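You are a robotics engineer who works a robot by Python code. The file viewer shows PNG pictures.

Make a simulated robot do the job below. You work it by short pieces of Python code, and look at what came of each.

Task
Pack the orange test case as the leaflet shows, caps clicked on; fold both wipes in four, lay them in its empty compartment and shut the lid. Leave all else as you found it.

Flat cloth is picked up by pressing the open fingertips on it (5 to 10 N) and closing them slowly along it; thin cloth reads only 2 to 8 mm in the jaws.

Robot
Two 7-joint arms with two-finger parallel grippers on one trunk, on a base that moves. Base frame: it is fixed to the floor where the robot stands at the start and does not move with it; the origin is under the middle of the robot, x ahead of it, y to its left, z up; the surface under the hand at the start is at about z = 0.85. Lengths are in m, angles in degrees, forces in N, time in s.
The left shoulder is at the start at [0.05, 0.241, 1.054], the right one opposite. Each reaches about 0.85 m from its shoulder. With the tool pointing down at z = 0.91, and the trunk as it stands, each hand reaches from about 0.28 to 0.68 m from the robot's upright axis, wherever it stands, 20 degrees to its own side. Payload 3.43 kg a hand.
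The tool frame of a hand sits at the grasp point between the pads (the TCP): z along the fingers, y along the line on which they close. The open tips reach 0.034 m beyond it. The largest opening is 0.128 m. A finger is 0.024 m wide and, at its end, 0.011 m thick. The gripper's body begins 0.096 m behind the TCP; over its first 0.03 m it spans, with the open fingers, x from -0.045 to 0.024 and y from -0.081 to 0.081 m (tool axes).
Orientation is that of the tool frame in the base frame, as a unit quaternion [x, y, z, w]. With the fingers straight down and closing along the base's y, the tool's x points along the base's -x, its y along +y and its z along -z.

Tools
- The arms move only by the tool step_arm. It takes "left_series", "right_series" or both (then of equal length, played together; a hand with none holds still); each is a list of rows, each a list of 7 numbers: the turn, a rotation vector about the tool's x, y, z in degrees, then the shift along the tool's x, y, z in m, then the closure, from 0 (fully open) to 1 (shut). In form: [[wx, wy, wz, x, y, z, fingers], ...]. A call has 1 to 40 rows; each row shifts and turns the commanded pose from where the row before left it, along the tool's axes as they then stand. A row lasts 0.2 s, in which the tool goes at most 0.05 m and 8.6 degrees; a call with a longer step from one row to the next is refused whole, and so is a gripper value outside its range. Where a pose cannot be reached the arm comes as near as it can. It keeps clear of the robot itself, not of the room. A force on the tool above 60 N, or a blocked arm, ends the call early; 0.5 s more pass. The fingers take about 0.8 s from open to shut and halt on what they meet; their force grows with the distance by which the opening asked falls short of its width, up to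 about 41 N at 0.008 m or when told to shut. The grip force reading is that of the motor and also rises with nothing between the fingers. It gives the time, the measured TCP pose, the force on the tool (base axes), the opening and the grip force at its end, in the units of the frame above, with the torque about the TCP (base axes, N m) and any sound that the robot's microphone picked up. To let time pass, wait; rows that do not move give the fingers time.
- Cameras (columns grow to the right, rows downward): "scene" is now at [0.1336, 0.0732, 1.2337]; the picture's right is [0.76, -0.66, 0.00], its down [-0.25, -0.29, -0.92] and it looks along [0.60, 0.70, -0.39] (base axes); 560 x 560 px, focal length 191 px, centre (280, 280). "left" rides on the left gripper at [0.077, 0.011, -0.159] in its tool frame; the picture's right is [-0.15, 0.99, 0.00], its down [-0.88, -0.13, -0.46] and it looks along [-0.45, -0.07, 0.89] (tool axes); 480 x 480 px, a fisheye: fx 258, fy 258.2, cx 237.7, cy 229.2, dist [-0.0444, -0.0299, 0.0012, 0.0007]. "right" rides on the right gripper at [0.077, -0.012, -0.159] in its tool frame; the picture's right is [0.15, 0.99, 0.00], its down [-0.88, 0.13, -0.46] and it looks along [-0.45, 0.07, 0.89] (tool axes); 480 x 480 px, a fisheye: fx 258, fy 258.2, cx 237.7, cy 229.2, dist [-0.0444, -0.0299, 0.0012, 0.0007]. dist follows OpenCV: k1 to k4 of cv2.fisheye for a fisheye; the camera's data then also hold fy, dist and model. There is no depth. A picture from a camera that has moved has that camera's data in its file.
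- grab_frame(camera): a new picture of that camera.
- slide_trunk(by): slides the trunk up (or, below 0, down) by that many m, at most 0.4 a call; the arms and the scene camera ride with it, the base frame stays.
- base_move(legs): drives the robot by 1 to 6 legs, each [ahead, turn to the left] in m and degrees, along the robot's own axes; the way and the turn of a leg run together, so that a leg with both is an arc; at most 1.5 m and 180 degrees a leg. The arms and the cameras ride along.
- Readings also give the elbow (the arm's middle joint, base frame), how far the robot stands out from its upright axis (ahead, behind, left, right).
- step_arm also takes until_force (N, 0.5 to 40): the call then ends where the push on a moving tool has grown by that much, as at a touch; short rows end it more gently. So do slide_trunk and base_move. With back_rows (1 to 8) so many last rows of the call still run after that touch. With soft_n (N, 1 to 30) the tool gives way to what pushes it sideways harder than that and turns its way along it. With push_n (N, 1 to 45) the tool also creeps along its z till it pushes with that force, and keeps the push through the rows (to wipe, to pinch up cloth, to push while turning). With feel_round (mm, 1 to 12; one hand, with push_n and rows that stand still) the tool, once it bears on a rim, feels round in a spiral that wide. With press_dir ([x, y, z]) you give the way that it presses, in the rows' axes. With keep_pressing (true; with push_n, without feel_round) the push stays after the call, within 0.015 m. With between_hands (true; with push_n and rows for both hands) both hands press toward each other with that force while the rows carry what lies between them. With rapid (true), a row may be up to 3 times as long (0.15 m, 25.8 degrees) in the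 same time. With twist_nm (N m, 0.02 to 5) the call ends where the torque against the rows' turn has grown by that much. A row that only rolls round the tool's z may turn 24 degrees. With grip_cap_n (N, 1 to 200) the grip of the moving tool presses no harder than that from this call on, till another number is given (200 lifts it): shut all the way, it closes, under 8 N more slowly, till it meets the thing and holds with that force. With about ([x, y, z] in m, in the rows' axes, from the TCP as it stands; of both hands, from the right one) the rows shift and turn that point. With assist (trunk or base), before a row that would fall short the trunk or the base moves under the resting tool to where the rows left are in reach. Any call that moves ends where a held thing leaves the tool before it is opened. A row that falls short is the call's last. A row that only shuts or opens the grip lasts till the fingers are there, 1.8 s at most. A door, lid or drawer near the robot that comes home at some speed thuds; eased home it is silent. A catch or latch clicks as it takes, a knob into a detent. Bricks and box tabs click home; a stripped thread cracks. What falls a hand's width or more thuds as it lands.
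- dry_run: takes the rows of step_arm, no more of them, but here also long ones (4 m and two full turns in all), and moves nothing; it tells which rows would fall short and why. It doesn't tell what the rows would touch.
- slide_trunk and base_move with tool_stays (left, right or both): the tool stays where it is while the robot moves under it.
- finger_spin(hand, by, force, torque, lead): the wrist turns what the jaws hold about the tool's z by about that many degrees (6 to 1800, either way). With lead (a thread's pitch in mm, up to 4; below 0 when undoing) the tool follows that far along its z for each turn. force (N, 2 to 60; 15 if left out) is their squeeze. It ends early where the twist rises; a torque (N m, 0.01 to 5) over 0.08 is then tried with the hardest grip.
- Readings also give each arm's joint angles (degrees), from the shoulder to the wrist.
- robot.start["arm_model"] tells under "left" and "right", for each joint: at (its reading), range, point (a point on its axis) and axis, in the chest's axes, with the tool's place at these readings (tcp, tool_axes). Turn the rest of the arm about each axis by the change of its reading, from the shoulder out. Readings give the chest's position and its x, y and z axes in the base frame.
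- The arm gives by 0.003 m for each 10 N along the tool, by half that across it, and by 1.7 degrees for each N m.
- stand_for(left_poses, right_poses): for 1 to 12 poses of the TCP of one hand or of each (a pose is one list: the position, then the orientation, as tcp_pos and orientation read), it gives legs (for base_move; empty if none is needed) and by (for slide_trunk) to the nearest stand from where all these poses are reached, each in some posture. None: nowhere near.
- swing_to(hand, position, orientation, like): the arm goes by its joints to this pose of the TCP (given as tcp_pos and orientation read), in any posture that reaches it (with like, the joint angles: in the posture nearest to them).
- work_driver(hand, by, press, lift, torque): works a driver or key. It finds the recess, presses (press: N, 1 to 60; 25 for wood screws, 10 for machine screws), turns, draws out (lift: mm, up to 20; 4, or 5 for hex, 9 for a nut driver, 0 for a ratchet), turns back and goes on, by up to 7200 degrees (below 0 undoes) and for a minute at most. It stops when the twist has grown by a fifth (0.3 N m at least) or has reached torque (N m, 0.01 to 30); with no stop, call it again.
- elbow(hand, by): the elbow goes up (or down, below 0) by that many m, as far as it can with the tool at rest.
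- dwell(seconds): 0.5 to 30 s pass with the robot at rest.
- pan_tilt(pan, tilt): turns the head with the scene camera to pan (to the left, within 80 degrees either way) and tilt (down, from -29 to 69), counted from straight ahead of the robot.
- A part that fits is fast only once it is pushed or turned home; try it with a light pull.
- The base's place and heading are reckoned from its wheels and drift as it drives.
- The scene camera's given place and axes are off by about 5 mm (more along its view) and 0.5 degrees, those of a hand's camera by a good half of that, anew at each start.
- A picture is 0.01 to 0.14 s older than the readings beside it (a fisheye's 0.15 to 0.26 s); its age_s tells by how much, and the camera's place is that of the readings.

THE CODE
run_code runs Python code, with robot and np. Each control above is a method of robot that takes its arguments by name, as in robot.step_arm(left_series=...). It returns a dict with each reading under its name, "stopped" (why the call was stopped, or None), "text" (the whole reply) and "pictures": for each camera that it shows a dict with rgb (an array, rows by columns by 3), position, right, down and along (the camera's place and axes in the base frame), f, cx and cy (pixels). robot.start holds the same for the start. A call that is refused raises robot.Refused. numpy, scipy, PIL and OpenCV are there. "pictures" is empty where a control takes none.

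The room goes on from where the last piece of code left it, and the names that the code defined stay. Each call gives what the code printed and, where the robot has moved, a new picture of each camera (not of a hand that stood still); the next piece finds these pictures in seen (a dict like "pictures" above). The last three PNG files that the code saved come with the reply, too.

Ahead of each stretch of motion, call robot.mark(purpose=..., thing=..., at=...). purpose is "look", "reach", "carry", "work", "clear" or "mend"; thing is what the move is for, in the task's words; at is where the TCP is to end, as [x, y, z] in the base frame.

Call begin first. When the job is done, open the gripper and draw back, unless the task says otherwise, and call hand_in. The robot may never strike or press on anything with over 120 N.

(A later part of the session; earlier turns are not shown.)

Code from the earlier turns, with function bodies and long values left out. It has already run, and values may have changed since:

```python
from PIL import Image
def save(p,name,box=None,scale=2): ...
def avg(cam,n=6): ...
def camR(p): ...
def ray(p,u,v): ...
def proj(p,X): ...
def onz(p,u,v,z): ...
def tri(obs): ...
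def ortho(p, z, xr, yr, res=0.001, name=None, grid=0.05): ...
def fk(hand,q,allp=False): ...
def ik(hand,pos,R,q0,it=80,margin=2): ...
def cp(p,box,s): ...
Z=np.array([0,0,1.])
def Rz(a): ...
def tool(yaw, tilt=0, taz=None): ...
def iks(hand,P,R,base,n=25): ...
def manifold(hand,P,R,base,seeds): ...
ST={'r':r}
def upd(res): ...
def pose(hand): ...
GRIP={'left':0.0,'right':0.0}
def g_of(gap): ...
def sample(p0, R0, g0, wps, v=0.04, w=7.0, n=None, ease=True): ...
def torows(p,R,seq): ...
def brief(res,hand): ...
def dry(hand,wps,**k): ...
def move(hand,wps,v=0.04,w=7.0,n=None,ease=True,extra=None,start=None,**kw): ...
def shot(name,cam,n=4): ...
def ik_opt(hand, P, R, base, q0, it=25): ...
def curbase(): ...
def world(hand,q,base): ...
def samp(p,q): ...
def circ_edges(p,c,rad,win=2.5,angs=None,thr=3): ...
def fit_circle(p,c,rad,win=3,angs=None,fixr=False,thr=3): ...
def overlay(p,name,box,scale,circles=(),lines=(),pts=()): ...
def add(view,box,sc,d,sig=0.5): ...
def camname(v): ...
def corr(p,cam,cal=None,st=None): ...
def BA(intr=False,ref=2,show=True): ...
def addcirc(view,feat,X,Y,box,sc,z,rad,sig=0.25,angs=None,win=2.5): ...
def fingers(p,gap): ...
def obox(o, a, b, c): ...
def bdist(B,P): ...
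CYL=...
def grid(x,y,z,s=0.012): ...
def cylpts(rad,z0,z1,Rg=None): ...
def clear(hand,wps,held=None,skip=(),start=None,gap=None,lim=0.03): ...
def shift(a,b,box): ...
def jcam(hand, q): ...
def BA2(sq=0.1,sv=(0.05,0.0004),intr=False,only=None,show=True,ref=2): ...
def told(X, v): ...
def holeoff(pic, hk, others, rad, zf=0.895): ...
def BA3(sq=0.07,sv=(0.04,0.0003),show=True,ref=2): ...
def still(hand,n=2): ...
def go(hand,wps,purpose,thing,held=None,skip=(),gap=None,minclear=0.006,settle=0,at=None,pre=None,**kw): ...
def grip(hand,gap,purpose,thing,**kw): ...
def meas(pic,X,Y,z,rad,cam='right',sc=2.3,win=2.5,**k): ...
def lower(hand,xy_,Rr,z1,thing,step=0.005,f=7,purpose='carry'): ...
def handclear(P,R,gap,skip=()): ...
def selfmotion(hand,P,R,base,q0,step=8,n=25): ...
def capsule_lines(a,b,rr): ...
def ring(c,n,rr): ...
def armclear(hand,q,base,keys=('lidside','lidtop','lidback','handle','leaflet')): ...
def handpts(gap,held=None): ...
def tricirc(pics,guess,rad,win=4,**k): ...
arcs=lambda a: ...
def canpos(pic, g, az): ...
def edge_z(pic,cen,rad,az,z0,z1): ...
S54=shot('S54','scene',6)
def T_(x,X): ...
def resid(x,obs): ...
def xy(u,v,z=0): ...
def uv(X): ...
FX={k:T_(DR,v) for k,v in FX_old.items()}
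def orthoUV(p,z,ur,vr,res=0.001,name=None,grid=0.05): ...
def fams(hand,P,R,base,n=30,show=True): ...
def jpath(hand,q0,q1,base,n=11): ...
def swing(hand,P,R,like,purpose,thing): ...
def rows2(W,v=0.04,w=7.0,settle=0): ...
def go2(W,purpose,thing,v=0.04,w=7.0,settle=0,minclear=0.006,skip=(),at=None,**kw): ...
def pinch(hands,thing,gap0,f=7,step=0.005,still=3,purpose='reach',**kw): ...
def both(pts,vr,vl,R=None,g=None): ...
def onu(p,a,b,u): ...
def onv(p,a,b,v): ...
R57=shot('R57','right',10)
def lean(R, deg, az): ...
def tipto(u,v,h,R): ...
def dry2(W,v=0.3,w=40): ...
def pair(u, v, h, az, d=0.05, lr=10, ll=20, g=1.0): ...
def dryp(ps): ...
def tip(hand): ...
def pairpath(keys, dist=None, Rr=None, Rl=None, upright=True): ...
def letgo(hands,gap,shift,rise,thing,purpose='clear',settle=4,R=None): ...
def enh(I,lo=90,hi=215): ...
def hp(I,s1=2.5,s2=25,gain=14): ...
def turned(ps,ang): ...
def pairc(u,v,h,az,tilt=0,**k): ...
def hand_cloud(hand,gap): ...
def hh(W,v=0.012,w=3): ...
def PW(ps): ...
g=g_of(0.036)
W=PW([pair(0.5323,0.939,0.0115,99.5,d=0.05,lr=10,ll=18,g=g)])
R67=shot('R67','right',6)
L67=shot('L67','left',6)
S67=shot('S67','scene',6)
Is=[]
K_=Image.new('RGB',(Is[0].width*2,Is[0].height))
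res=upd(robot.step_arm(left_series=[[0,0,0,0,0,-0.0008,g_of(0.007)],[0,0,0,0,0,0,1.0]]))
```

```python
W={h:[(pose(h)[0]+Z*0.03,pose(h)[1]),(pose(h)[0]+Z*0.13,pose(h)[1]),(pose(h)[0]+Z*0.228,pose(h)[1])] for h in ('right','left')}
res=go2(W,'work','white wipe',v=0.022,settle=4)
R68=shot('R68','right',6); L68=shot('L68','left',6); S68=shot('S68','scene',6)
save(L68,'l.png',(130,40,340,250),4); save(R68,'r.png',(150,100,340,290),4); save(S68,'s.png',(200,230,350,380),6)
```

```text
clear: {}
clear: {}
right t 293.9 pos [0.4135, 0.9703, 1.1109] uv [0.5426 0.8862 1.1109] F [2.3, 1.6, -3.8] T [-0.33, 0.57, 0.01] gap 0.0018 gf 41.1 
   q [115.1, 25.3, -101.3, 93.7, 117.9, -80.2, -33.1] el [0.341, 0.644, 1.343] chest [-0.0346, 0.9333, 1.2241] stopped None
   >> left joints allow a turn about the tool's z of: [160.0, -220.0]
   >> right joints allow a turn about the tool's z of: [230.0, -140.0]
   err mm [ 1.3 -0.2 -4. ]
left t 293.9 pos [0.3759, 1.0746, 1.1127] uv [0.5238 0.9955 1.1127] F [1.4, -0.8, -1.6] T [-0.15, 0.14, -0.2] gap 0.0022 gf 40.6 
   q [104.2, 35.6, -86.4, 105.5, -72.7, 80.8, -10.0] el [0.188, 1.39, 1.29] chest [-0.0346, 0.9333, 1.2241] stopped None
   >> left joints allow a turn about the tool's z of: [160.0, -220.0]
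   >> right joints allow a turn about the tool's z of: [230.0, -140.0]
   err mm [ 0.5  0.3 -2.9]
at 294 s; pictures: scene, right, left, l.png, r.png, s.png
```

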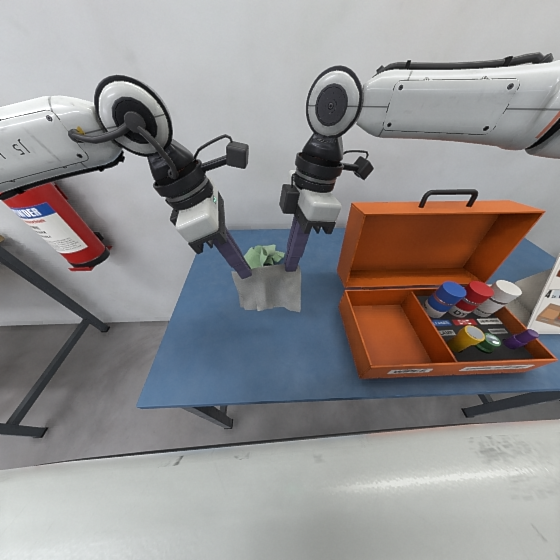

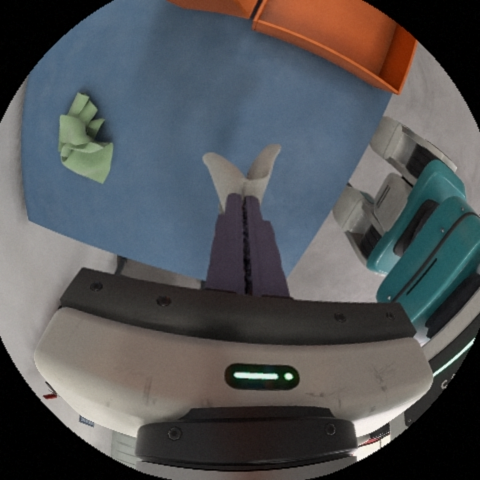

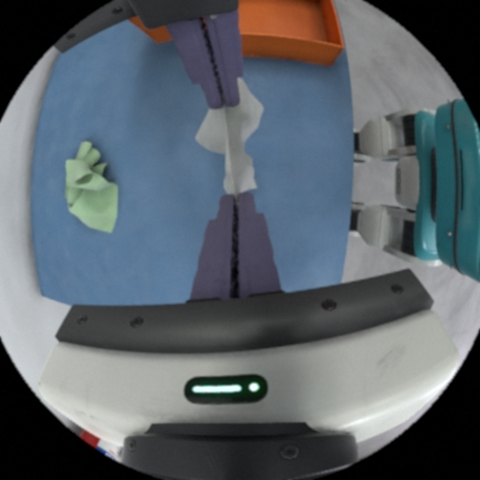

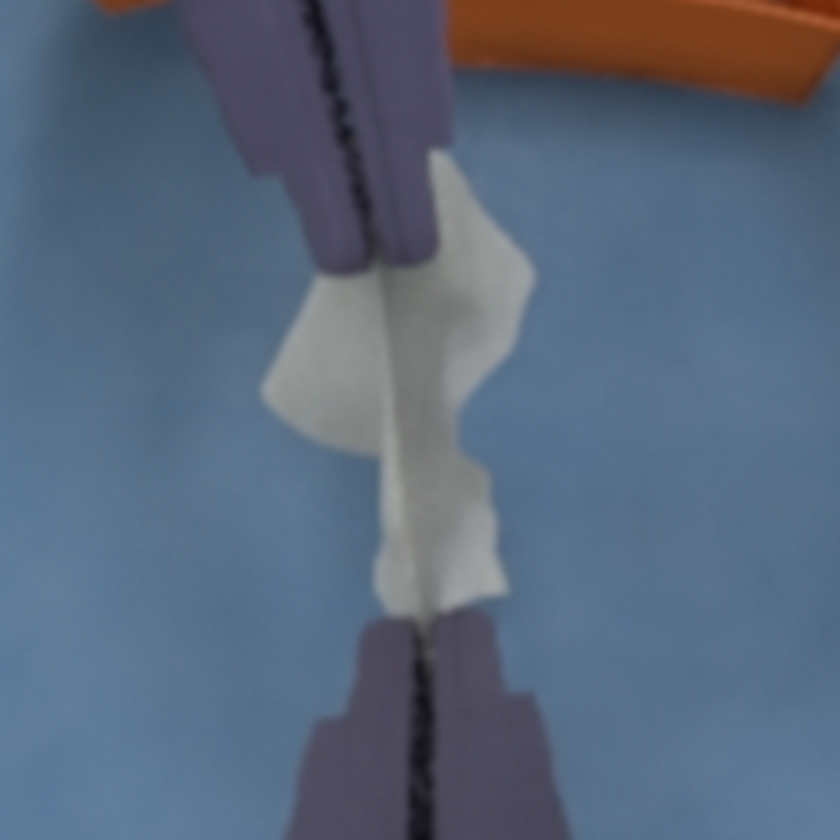

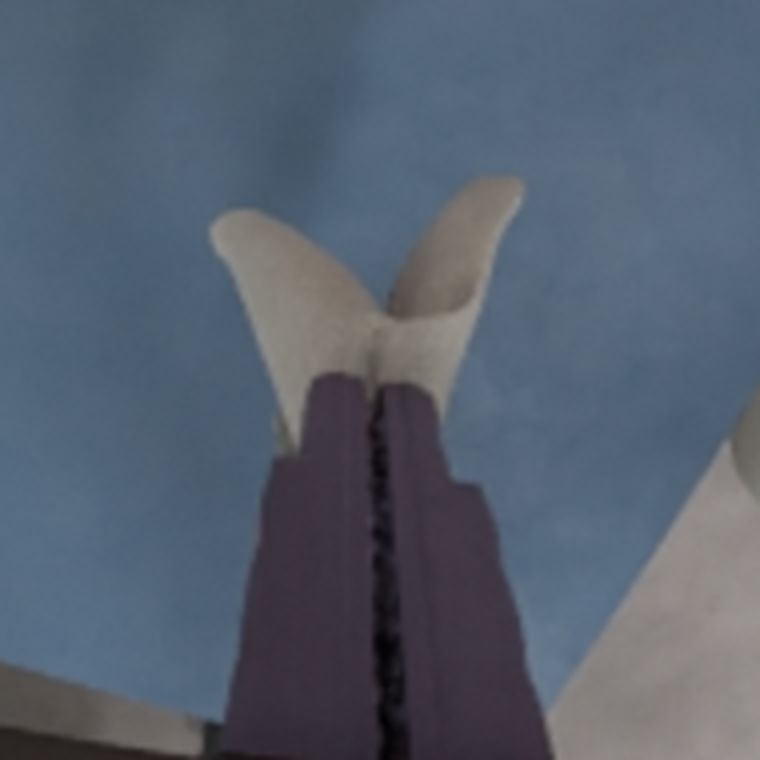

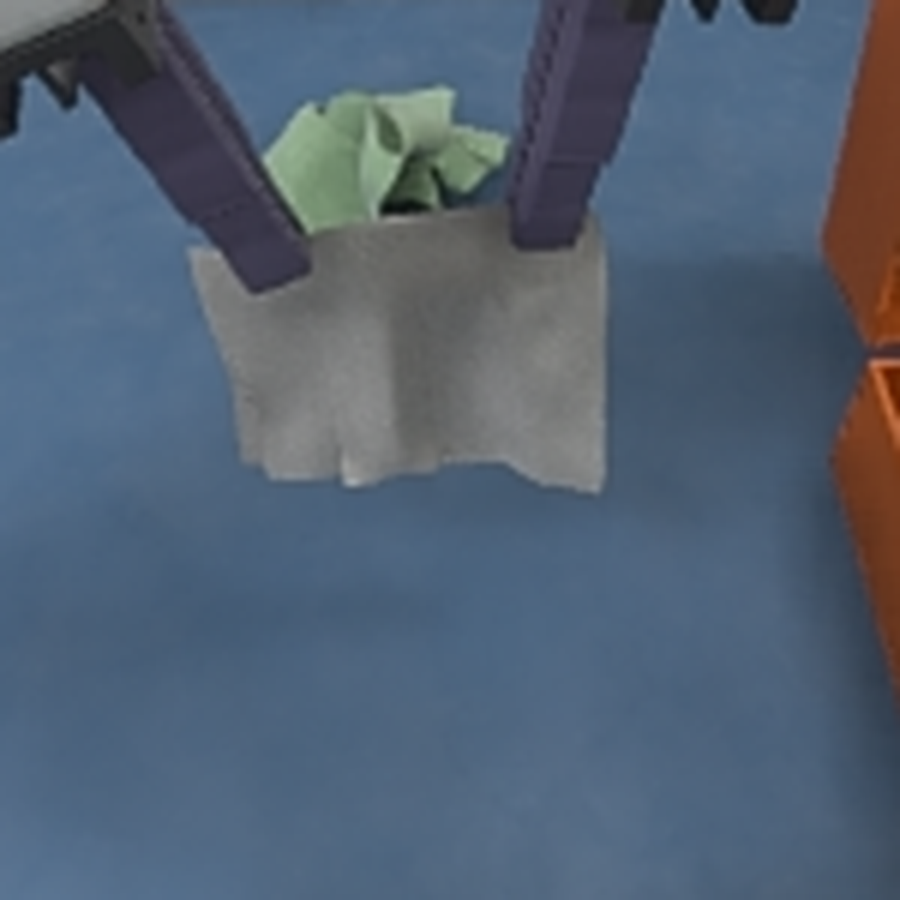

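```python
s=cp(corr(S54,'scene'),(0,0),2)
print('feet',uv(onz(*s(459,857),0.0)).round(3),uv(onz(*s(930,836),0.0)).round(3))
r=cp(corr(R57,'right'),(0,0),2)
print('wheels',[uv(onz(*r(*px),0.05)).round(3).tolist() for px in ((590,232),(556,385),(562,380))], ST['r']['stands out'] if 'stands out' in ST['r'] else '')
```

```text
feet [0.364 1.208 0.   ] [ 0.335 -0.165  0.   ]
wheels [[0.15, 0.732, 0.05], [0.158, 1.137, 0.05], [0.146, 1.121, 0.05]] [0.52, 0.28, 0.46, 0.42]
at 294 s; pictures: none, as the robot has not moved
```

```python
c=np.array(ST['r']['chest position']); c[2]=0
robot.mark(purpose='carry',thing='white wipe',at=(Rz(-11)@(pose('right')[0]-c)+c).tolist())
res=upd(robot.base_move(legs=[[0,-11]])); brief(res,'right'); brief(res,'left'); print(res['robot x, y, heading'] if 'robot x, y, heading' in res else res['text'])
R69=shot('R69','right',6); L69=shot('L69','left',6); S69=shot('S69','scene',6)
def fxover(p,name,box,scale,keys=('rimFL','rimFR','rimBL','rimBR','lidTL','lidTR','handleL','handleR')):
    overlay(p,name,box,scale,pts=[FX[k] for k in keys])
fxover(corr(S69,'scene'),'s.png',(280,180,520,400),4.5); fxover(corr(R69,'right'),'r.png',(130,0,430,200),3.5); fxover(corr(L69,'left'),'l.png',(100,0,400,200),3.5)
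```

```text
right t 295.4 pos [0.4125, 0.8841, 1.1107] uv [0.5265 0.8015 1.1107] F [2.4, 1.2, -1.6] T [-0.28, 0.53, 0.04] gap 0.0018 gf 41.4 
   q [115.1, 25.3, -101.3, 93.7, 117.9, -80.2, -33.2] el [0.279, 0.578, 1.343] chest [-0.0346, 0.933, 1.224] stopped None
left t 295.4 pos [0.3952, 0.9937, 1.1124] uv [0.5287 0.9125 1.1124] F [1.1, -0.5, -1.7] T [-0.2, 0.24, -0.19] gap 0.0022 gf 40.9 
   q [104.0, 35.8, -86.3, 105.6, -72.6, 80.6, -10.0] el [0.27, 1.34, 1.289] chest [-0.0346, 0.933, 1.224] stopped None
[-0.0349, 0.9307, -0.1]
at 296 s; pictures: scene, right, left, s.png, r.png, l.png
```

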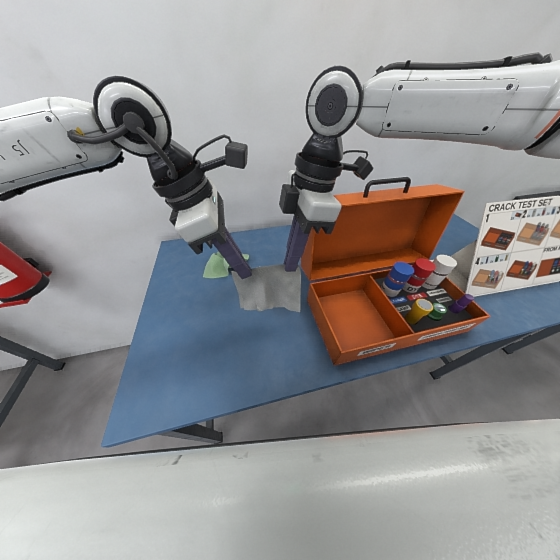

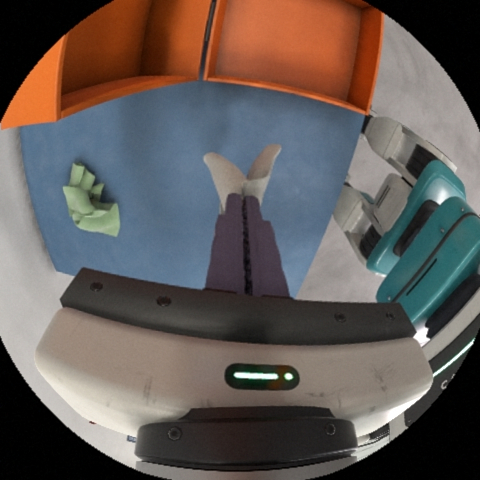

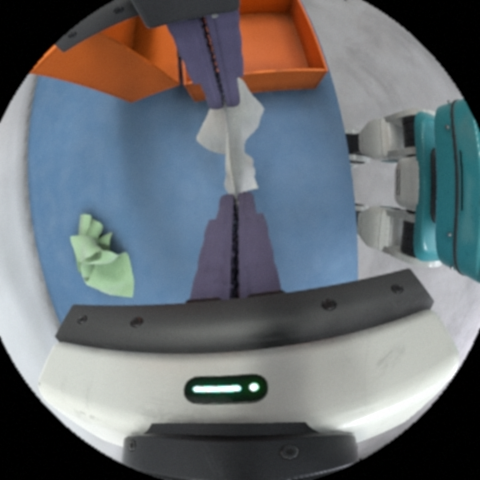

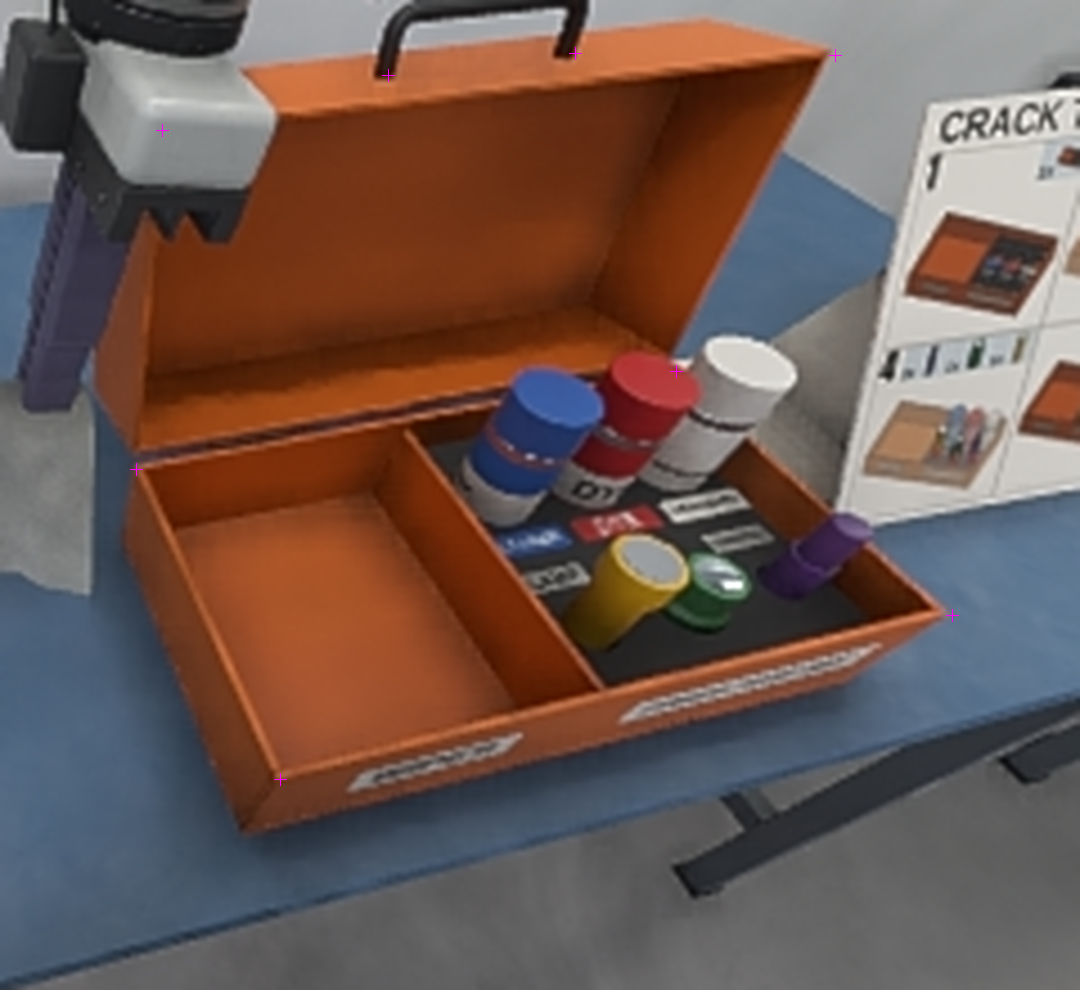

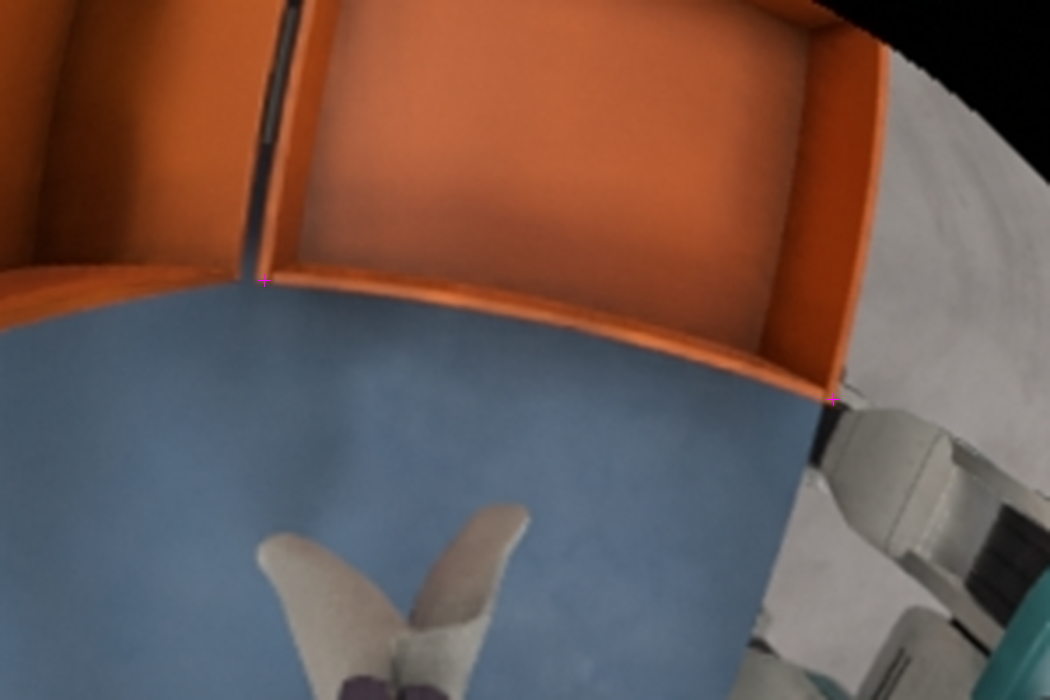

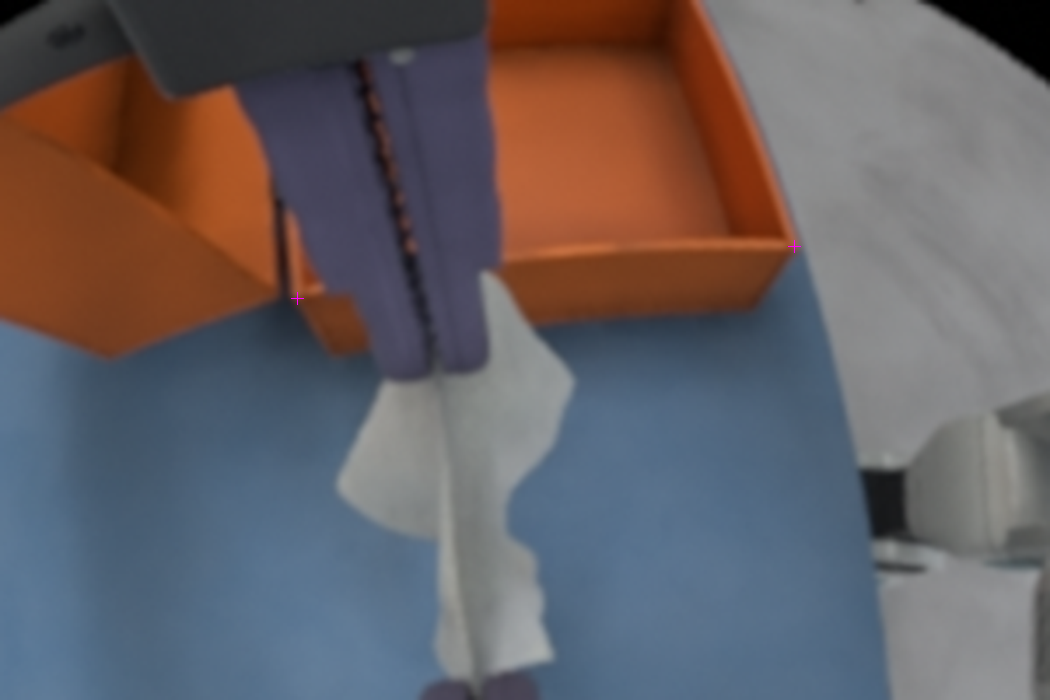

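```python
print(CYL)
a=uv(tip('left'))-uv(tip('right')); DH=np.hypot(*a[:2])/2; print(DH,np.degrees(np.arctan2(a[1],a[0])))
KK=dict(d=DH,lr=10,ll=18)
ps=[pairc(0.525,0.76,0.228,89,6,**KK),pairc(0.522,0.635,0.224,89,18,**KK),pairc(0.525,0.61,0.18,89,22,**KK),pairc(0.522,0.61,0.134,89,22,**KK),pairc(0.485,0.61,0.112,89,20,**KK)]
W=PW(ps); print(hh(W))
res=go2(W,'carry','white wipe',v=0.025,settle=4)
if res is not None:
    R70=shot('R70','right',6); L70=shot('L70','left',6); S70=shot('S70','scene',6)
    save(L70,'l.png',(60,0,400,300),3); save(R70,'r.png',(60,60,400,330),3); save(S70,'s.png',(280,220,460,390),5.5)
```

```text
{'canW': (0.5208, 0.326, 0.026, 0.999), 'canB': (0.5229, 0.4703, 0.026, 0.997), 'canR': (0.522, 0.398, 0.026, 0.997), 'mirror': (0.414, 0.3286, 0.013, 0.963), 'loupe': (0.415, 0.4013, 0.018, 0.935), 'lamp': (0.416, 0.4733, 0.02, 0.967)}
0.04728822413026823 88.93908581722654
(np.float64(0.027), 12, 31)
clear: {}
clear: {}
right t 299.6 pos [0.4024, 0.634, 0.9938] uv [0.4727 0.5571 0.9938] F [4.1, -0.2, -0.8] T [-0.02, 0.75, 0.03] gap 0.0018 gf 40.9 
   q [106.9, 77.8, -111.1, 121.2, 88.1, -62.3, -57.4] el [0.098, 0.393, 1.242] chest [-0.0345, 0.9334, 1.2242] stopped None
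   >> left joints allow a turn about the tool's z of: [190.0, -170.0]
   >> right joints allow a turn about the tool's z of: [230.0, -110.0]
   err mm [0.  0.1 0.3]
left t 299.6 pos [0.3854, 0.744, 0.9923] uv [0.4752 0.6684 0.9923] F [1.4, 0.0, -1.4] T [-0.1, 0.02, -0.14] gap 0.0022 gf 41.3 
   q [100.4, -11.1, -102.9, 88.0, -104.9, 64.8, 21.3] el [0.312, 1.096, 1.274] chest [-0.0345, 0.9334, 1.2242] stopped None
   >> left joints allow a turn about the tool's z of: [190.0, -170.0]
   >> right joints allow a turn about the tool's z of: [230.0, -110.0]
   err mm [ 0.2  0.4 -0.1]
at 300 s; pictures: scene, right, left, l.png, r.png, s.png
```

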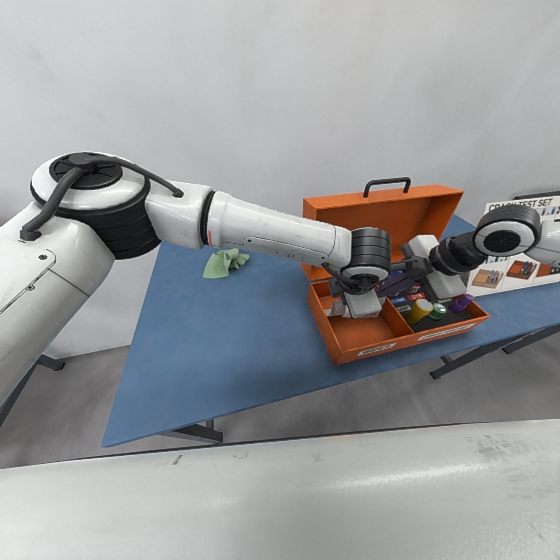

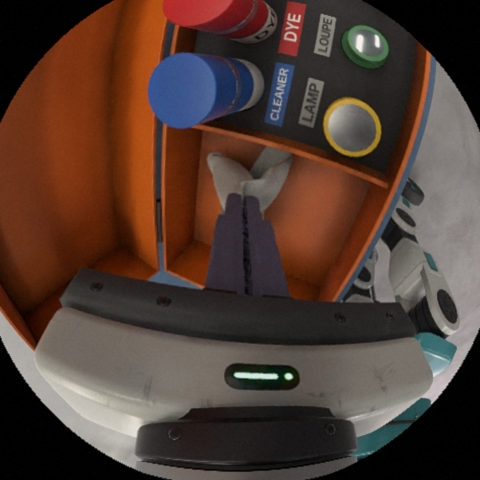

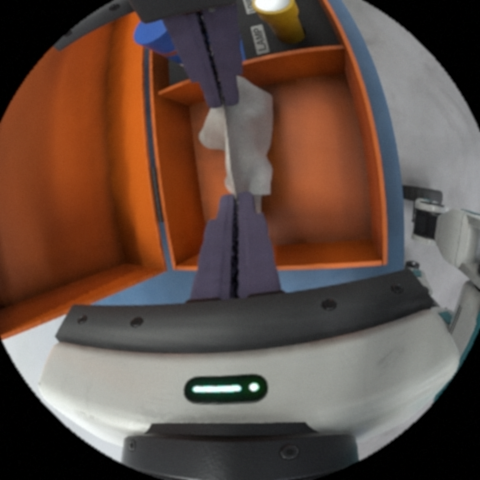

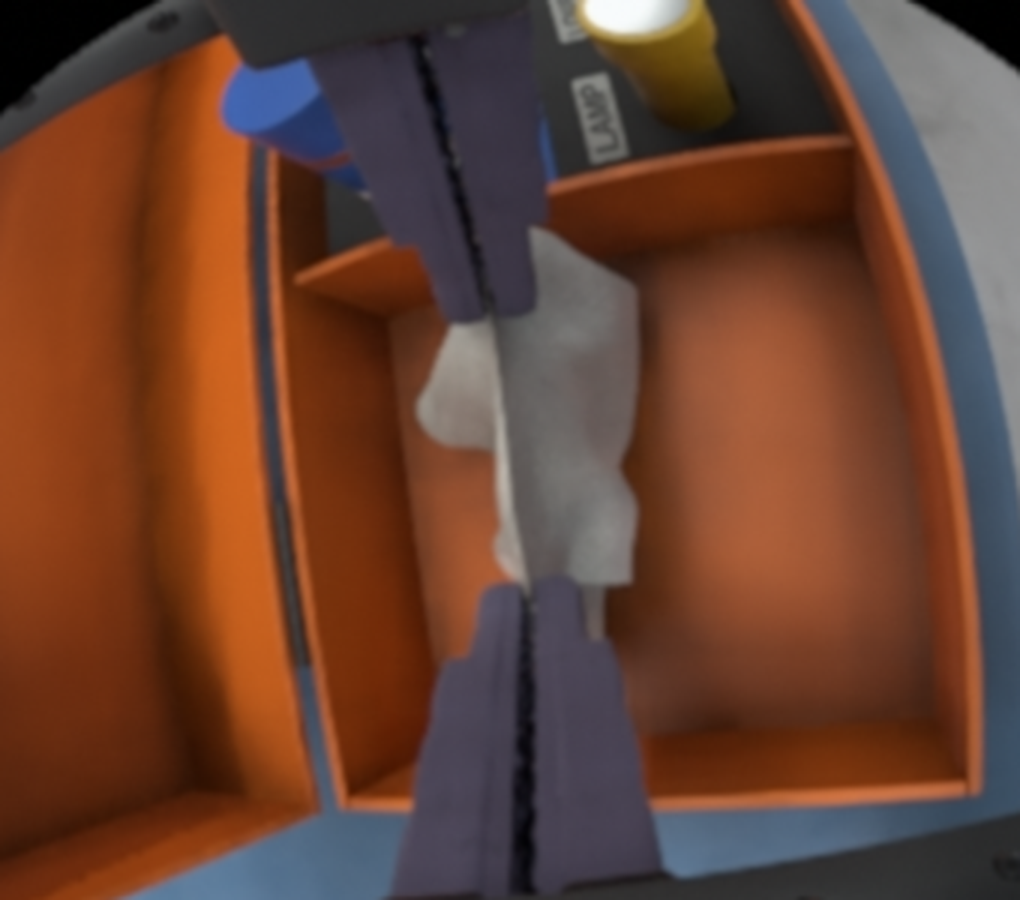

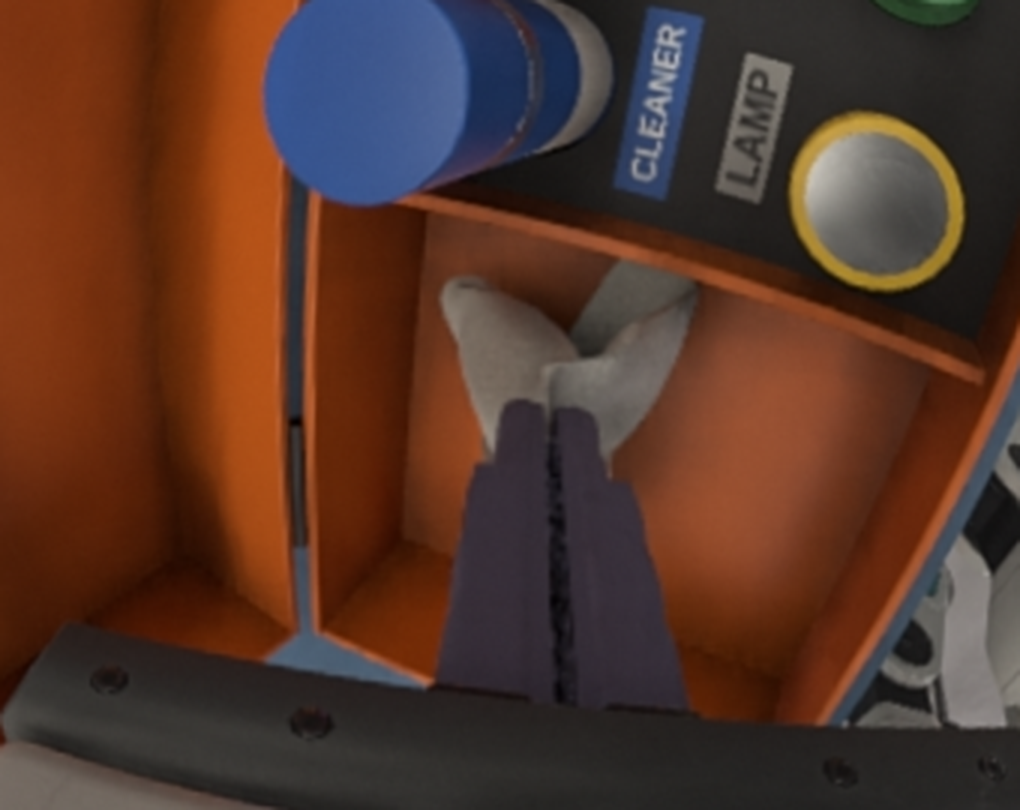

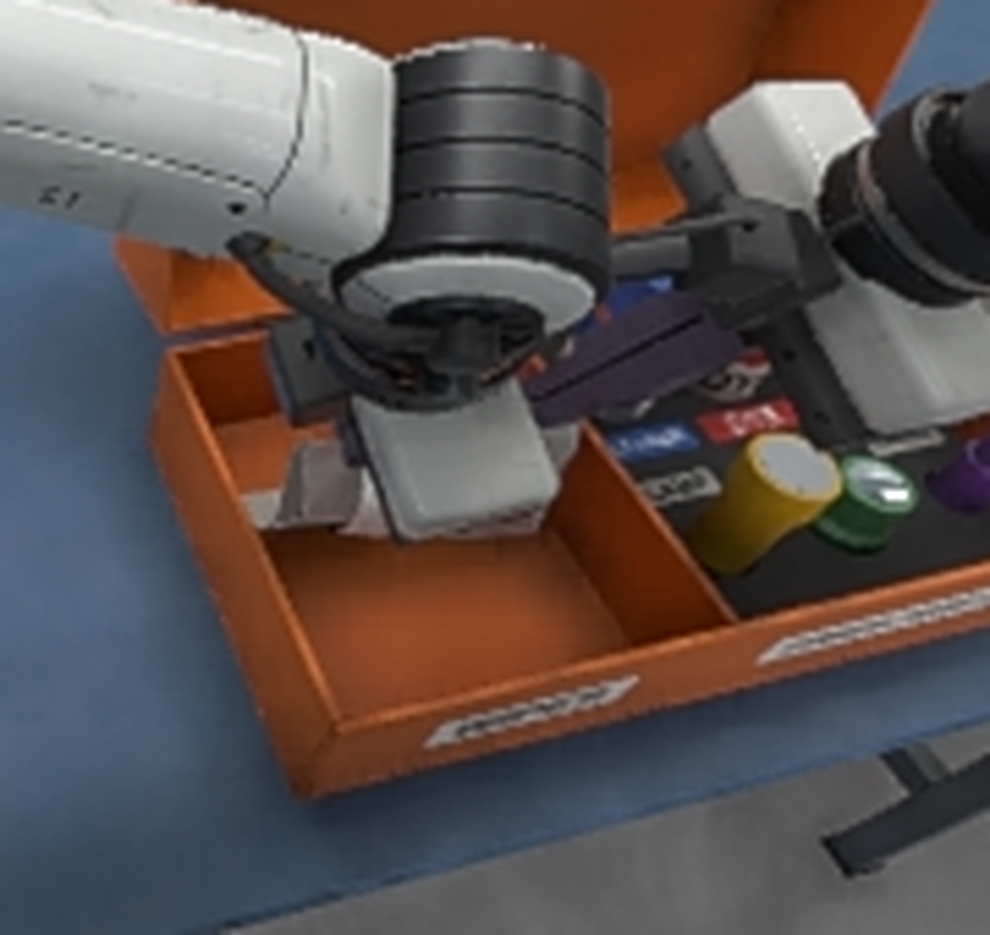

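```python
r=cp(corr(R70,'right'),(60,60),3); l=cp(corr(L70,'left'),(60,0),3); s=cp(corr(S70,'scene'),(280,220),5.5)
for k,o in {'lead tube':[r(698,285),l(638,292)],'lead tube b':[r(698,285),l(535,228)],'trail tube':[r(445,290),l(418,410)],'top corner':[l(632,583),s(275,522)],'bot':[l(603,640),s(255,528)]}.items():
    X,e=tri(o); print(k,uv(X).round(3),e,[uv(onz(*x,0.857)).round(3).tolist()[:2] for x in o])
print(uv(tip('right')),uv(tip('left')))
orthoUV(corr(L70,'left'),0.857,(0.35,0.60),(0.49,0.74),0.0003,'o.png')
orthoUV(corr(R70,'right'),0.857,(0.35,0.60),(0.49,0.74),0.0003,'o2.png')
```

```text
lead tube [0.464 0.54  0.862] [[1.2, 0.1], [-1.1, 0.3]] [[0.466, 0.542], [0.463, 0.538]]
lead tube b [0.47  0.525 0.919] [[-12.3, 0.1], [9.9, -4.2]] [[0.466, 0.542], [0.501, 0.495]]
trail tube [0.564 0.568 0.867] [[0.1, -0.0], [-0.1, 0.0]] [[0.569, 0.572], [0.569, 0.565]]
top corner [0.503 0.662 0.845] [[-9.2, 6.5], [3.2, 3.4]] [[0.486, 0.655], [0.51, 0.672]]
bot [0.51  0.679 0.846] [[-3.4, 1.8], [0.9, 1.3]] [[0.502, 0.676], [0.509, 0.684]]
[0.48417378 0.56283199 0.96232368] [0.48604675 0.65768183 0.96189354]
at 300 s; pictures: o.png, o2.png
```

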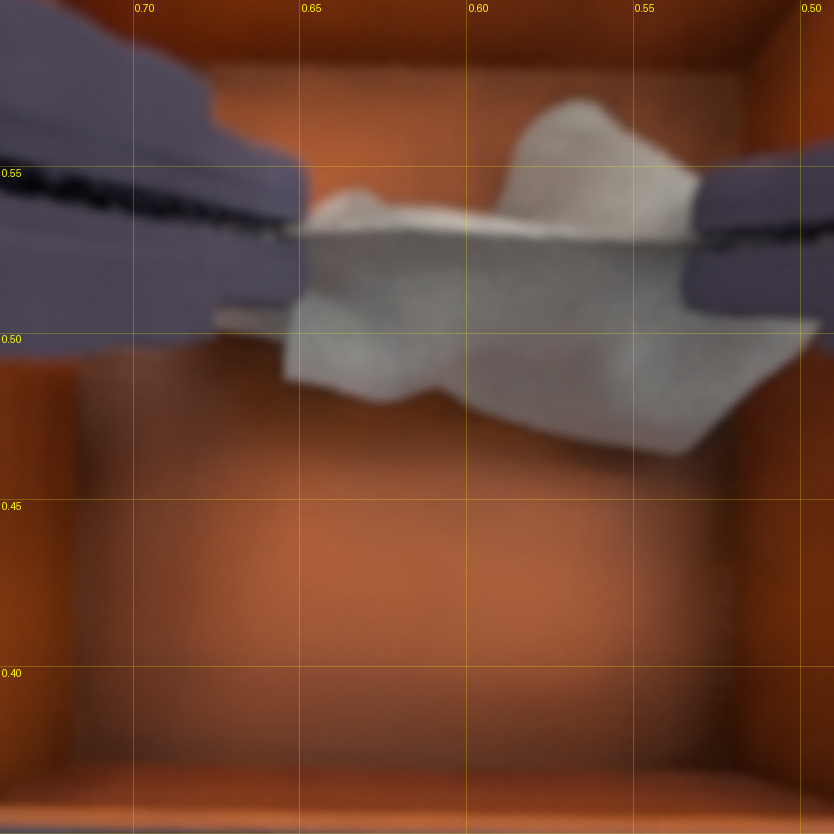

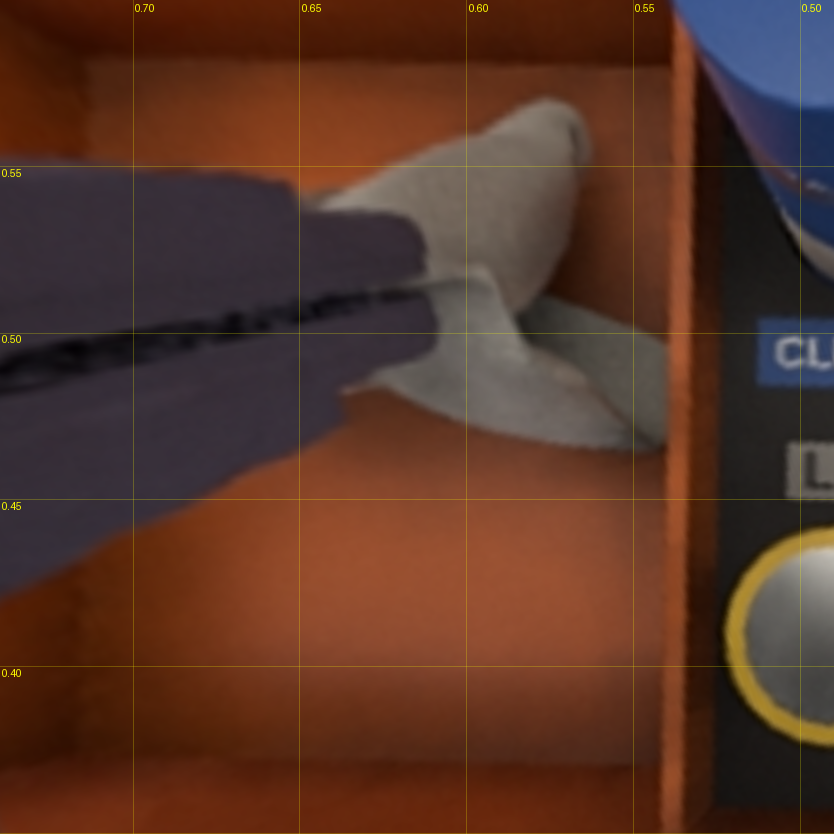

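```python
ps=[pairc(0.505,0.612,0.142,89,22,**KK),pairc(0.555,0.613,0.153,89,24,**KK),pairc(0.567,0.613,0.142,89,24,**KK),pairc(0.562,0.613,0.128,89,24,**KK),pairc(0.52,0.613,0.115,89,22,**KK),pairc(0.47,0.613,0.09,89,15,**KK)]
W=PW(ps)
res=go2(W,'mend','white wipe',v=0.018,settle=4)
if res is not None:
    R71=shot('R71','right',6); L71=shot('L71','left',6); S71=shot('S71','scene',6)
    orthoUV(corr(L71,'left'),0.857,(0.35,0.60),(0.49,0.74),0.0003,'o.png')
    orthoUV(corr(R71,'right'),0.857,(0.35,0.60),(0.49,0.74),0.0003,'o2.png'); save(S71,'s.png',(290,240,430,380),6.5)
```

```text
clear: {}
clear: {}
right t 303.4 pos [0.3896, 0.6345, 0.9723] uv [0.4602 0.5598 0.9723] F [2.2, -0.7, 0.0] T [-0.02, 0.35, 0.06] gap 0.0018 gf 40.8 
   q [103.6, 76.1, -111.0, 119.9, 88.9, -63.8, -57.2] el [0.107, 0.396, 1.241] chest [-0.0346, 0.9333, 1.2264] stopped None
   >> left joints allow a turn about the tool's z of: [190.0, -170.0]
   >> right joints allow a turn about the tool's z of: [220.0, -110.0]
   err mm [-0.2 -0.2 -0. ]
left t 303.4 pos [0.372, 0.7442, 0.9715] uv [0.4621 0.6709 0.9715] F [3.3, -0.1, -0.2] T [-0.06, 0.54, -0.4] gap 0.0022 gf 41.0 
   q [96.7, -10.4, -103.0, 87.6, -103.6, 63.5, 20.2] el [0.315, 1.1, 1.257] chest [-0.0346, 0.9333, 1.2264] stopped None
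   >> left joints allow a turn about the tool's z of: [190.0, -170.0]
   >> right joints allow a turn about the tool's z of: [220.0, -110.0]
   err mm [-0.6 -0.1  0.3]
at 303 s; pictures: scene, right, left, o.png, o2.png, s.png
```

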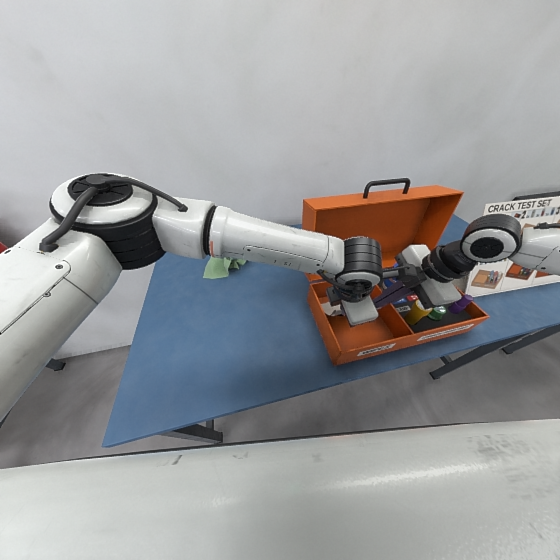

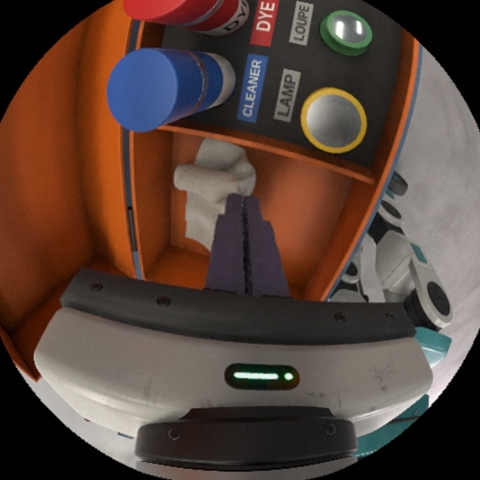

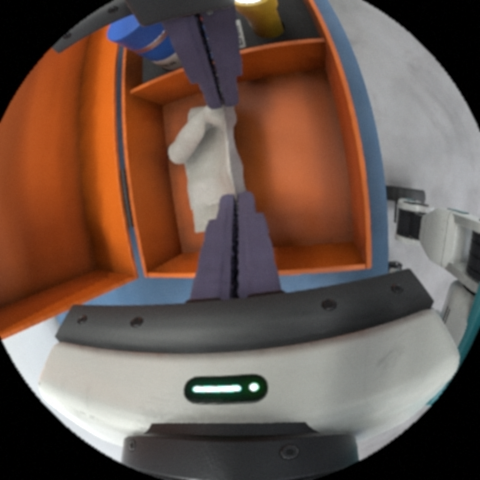

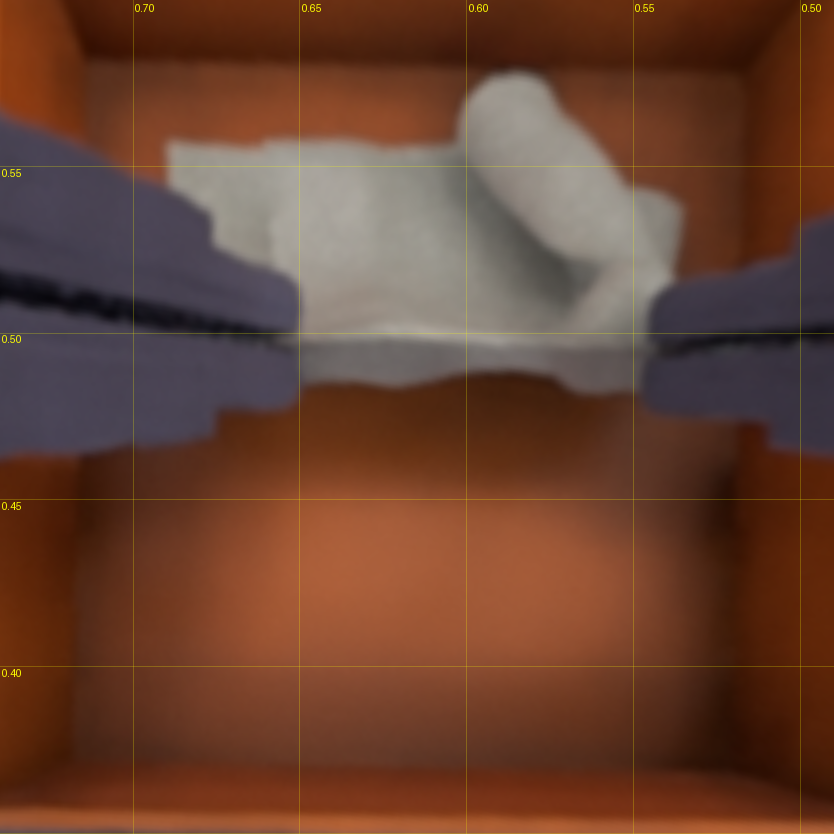

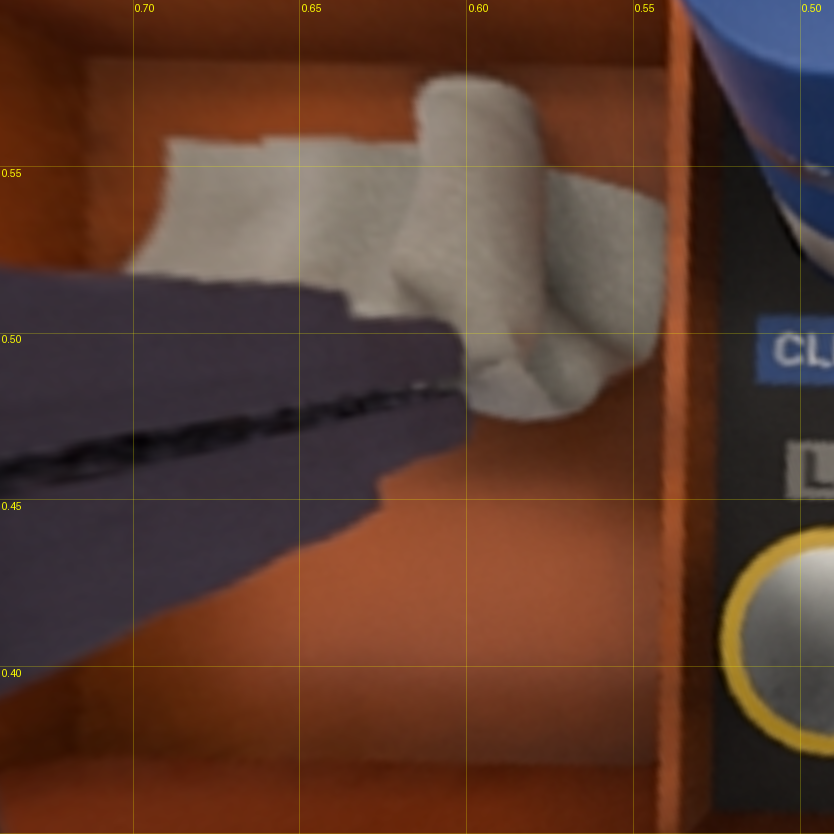

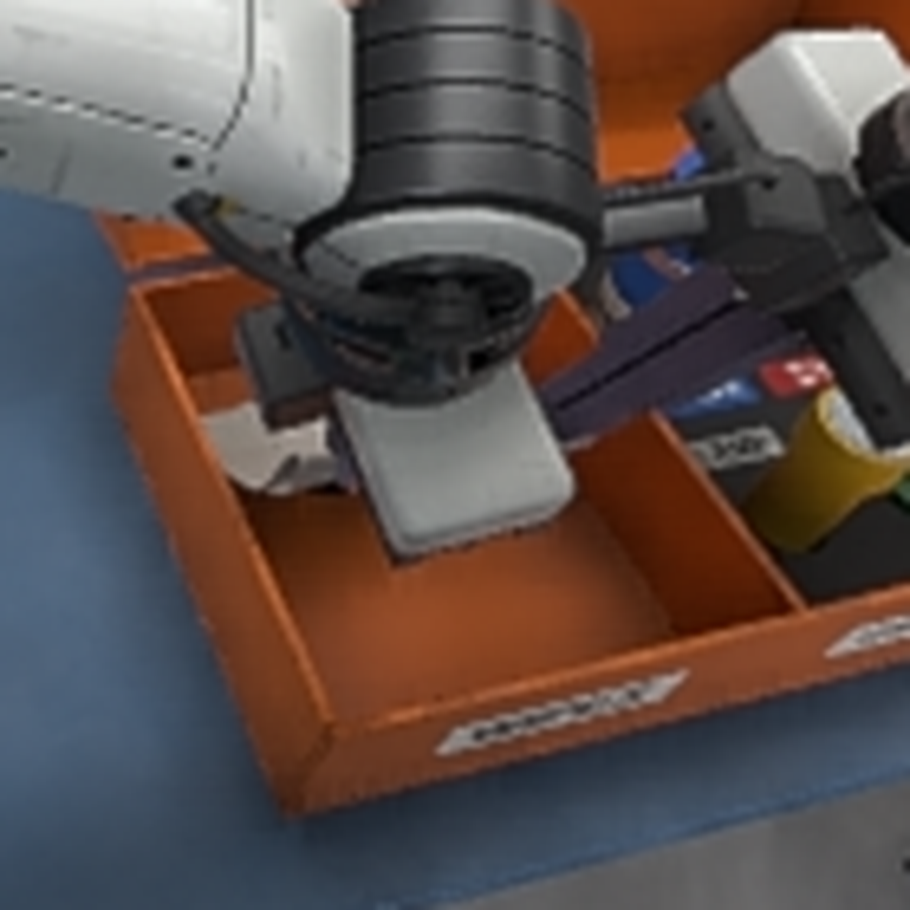

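```python
R71=shot('R71','right',12); L71=shot('L71','left',12)
save(R71,'r.png',(160,125,280,265),7); save(L71,'l.png',(150,90,270,245),6.5)
for n in ('r.png','l.png'): enh(Image.open(n),40,190).save(n)
print(uv(corr(R71,'right')['position']),uv(corr(L71,'left')['position']))
```

```text
[0.43580025 0.45430829 1.11632054] [0.40508597 0.64770663 1.13495574]
at 303 s; pictures: r.png, l.png
```

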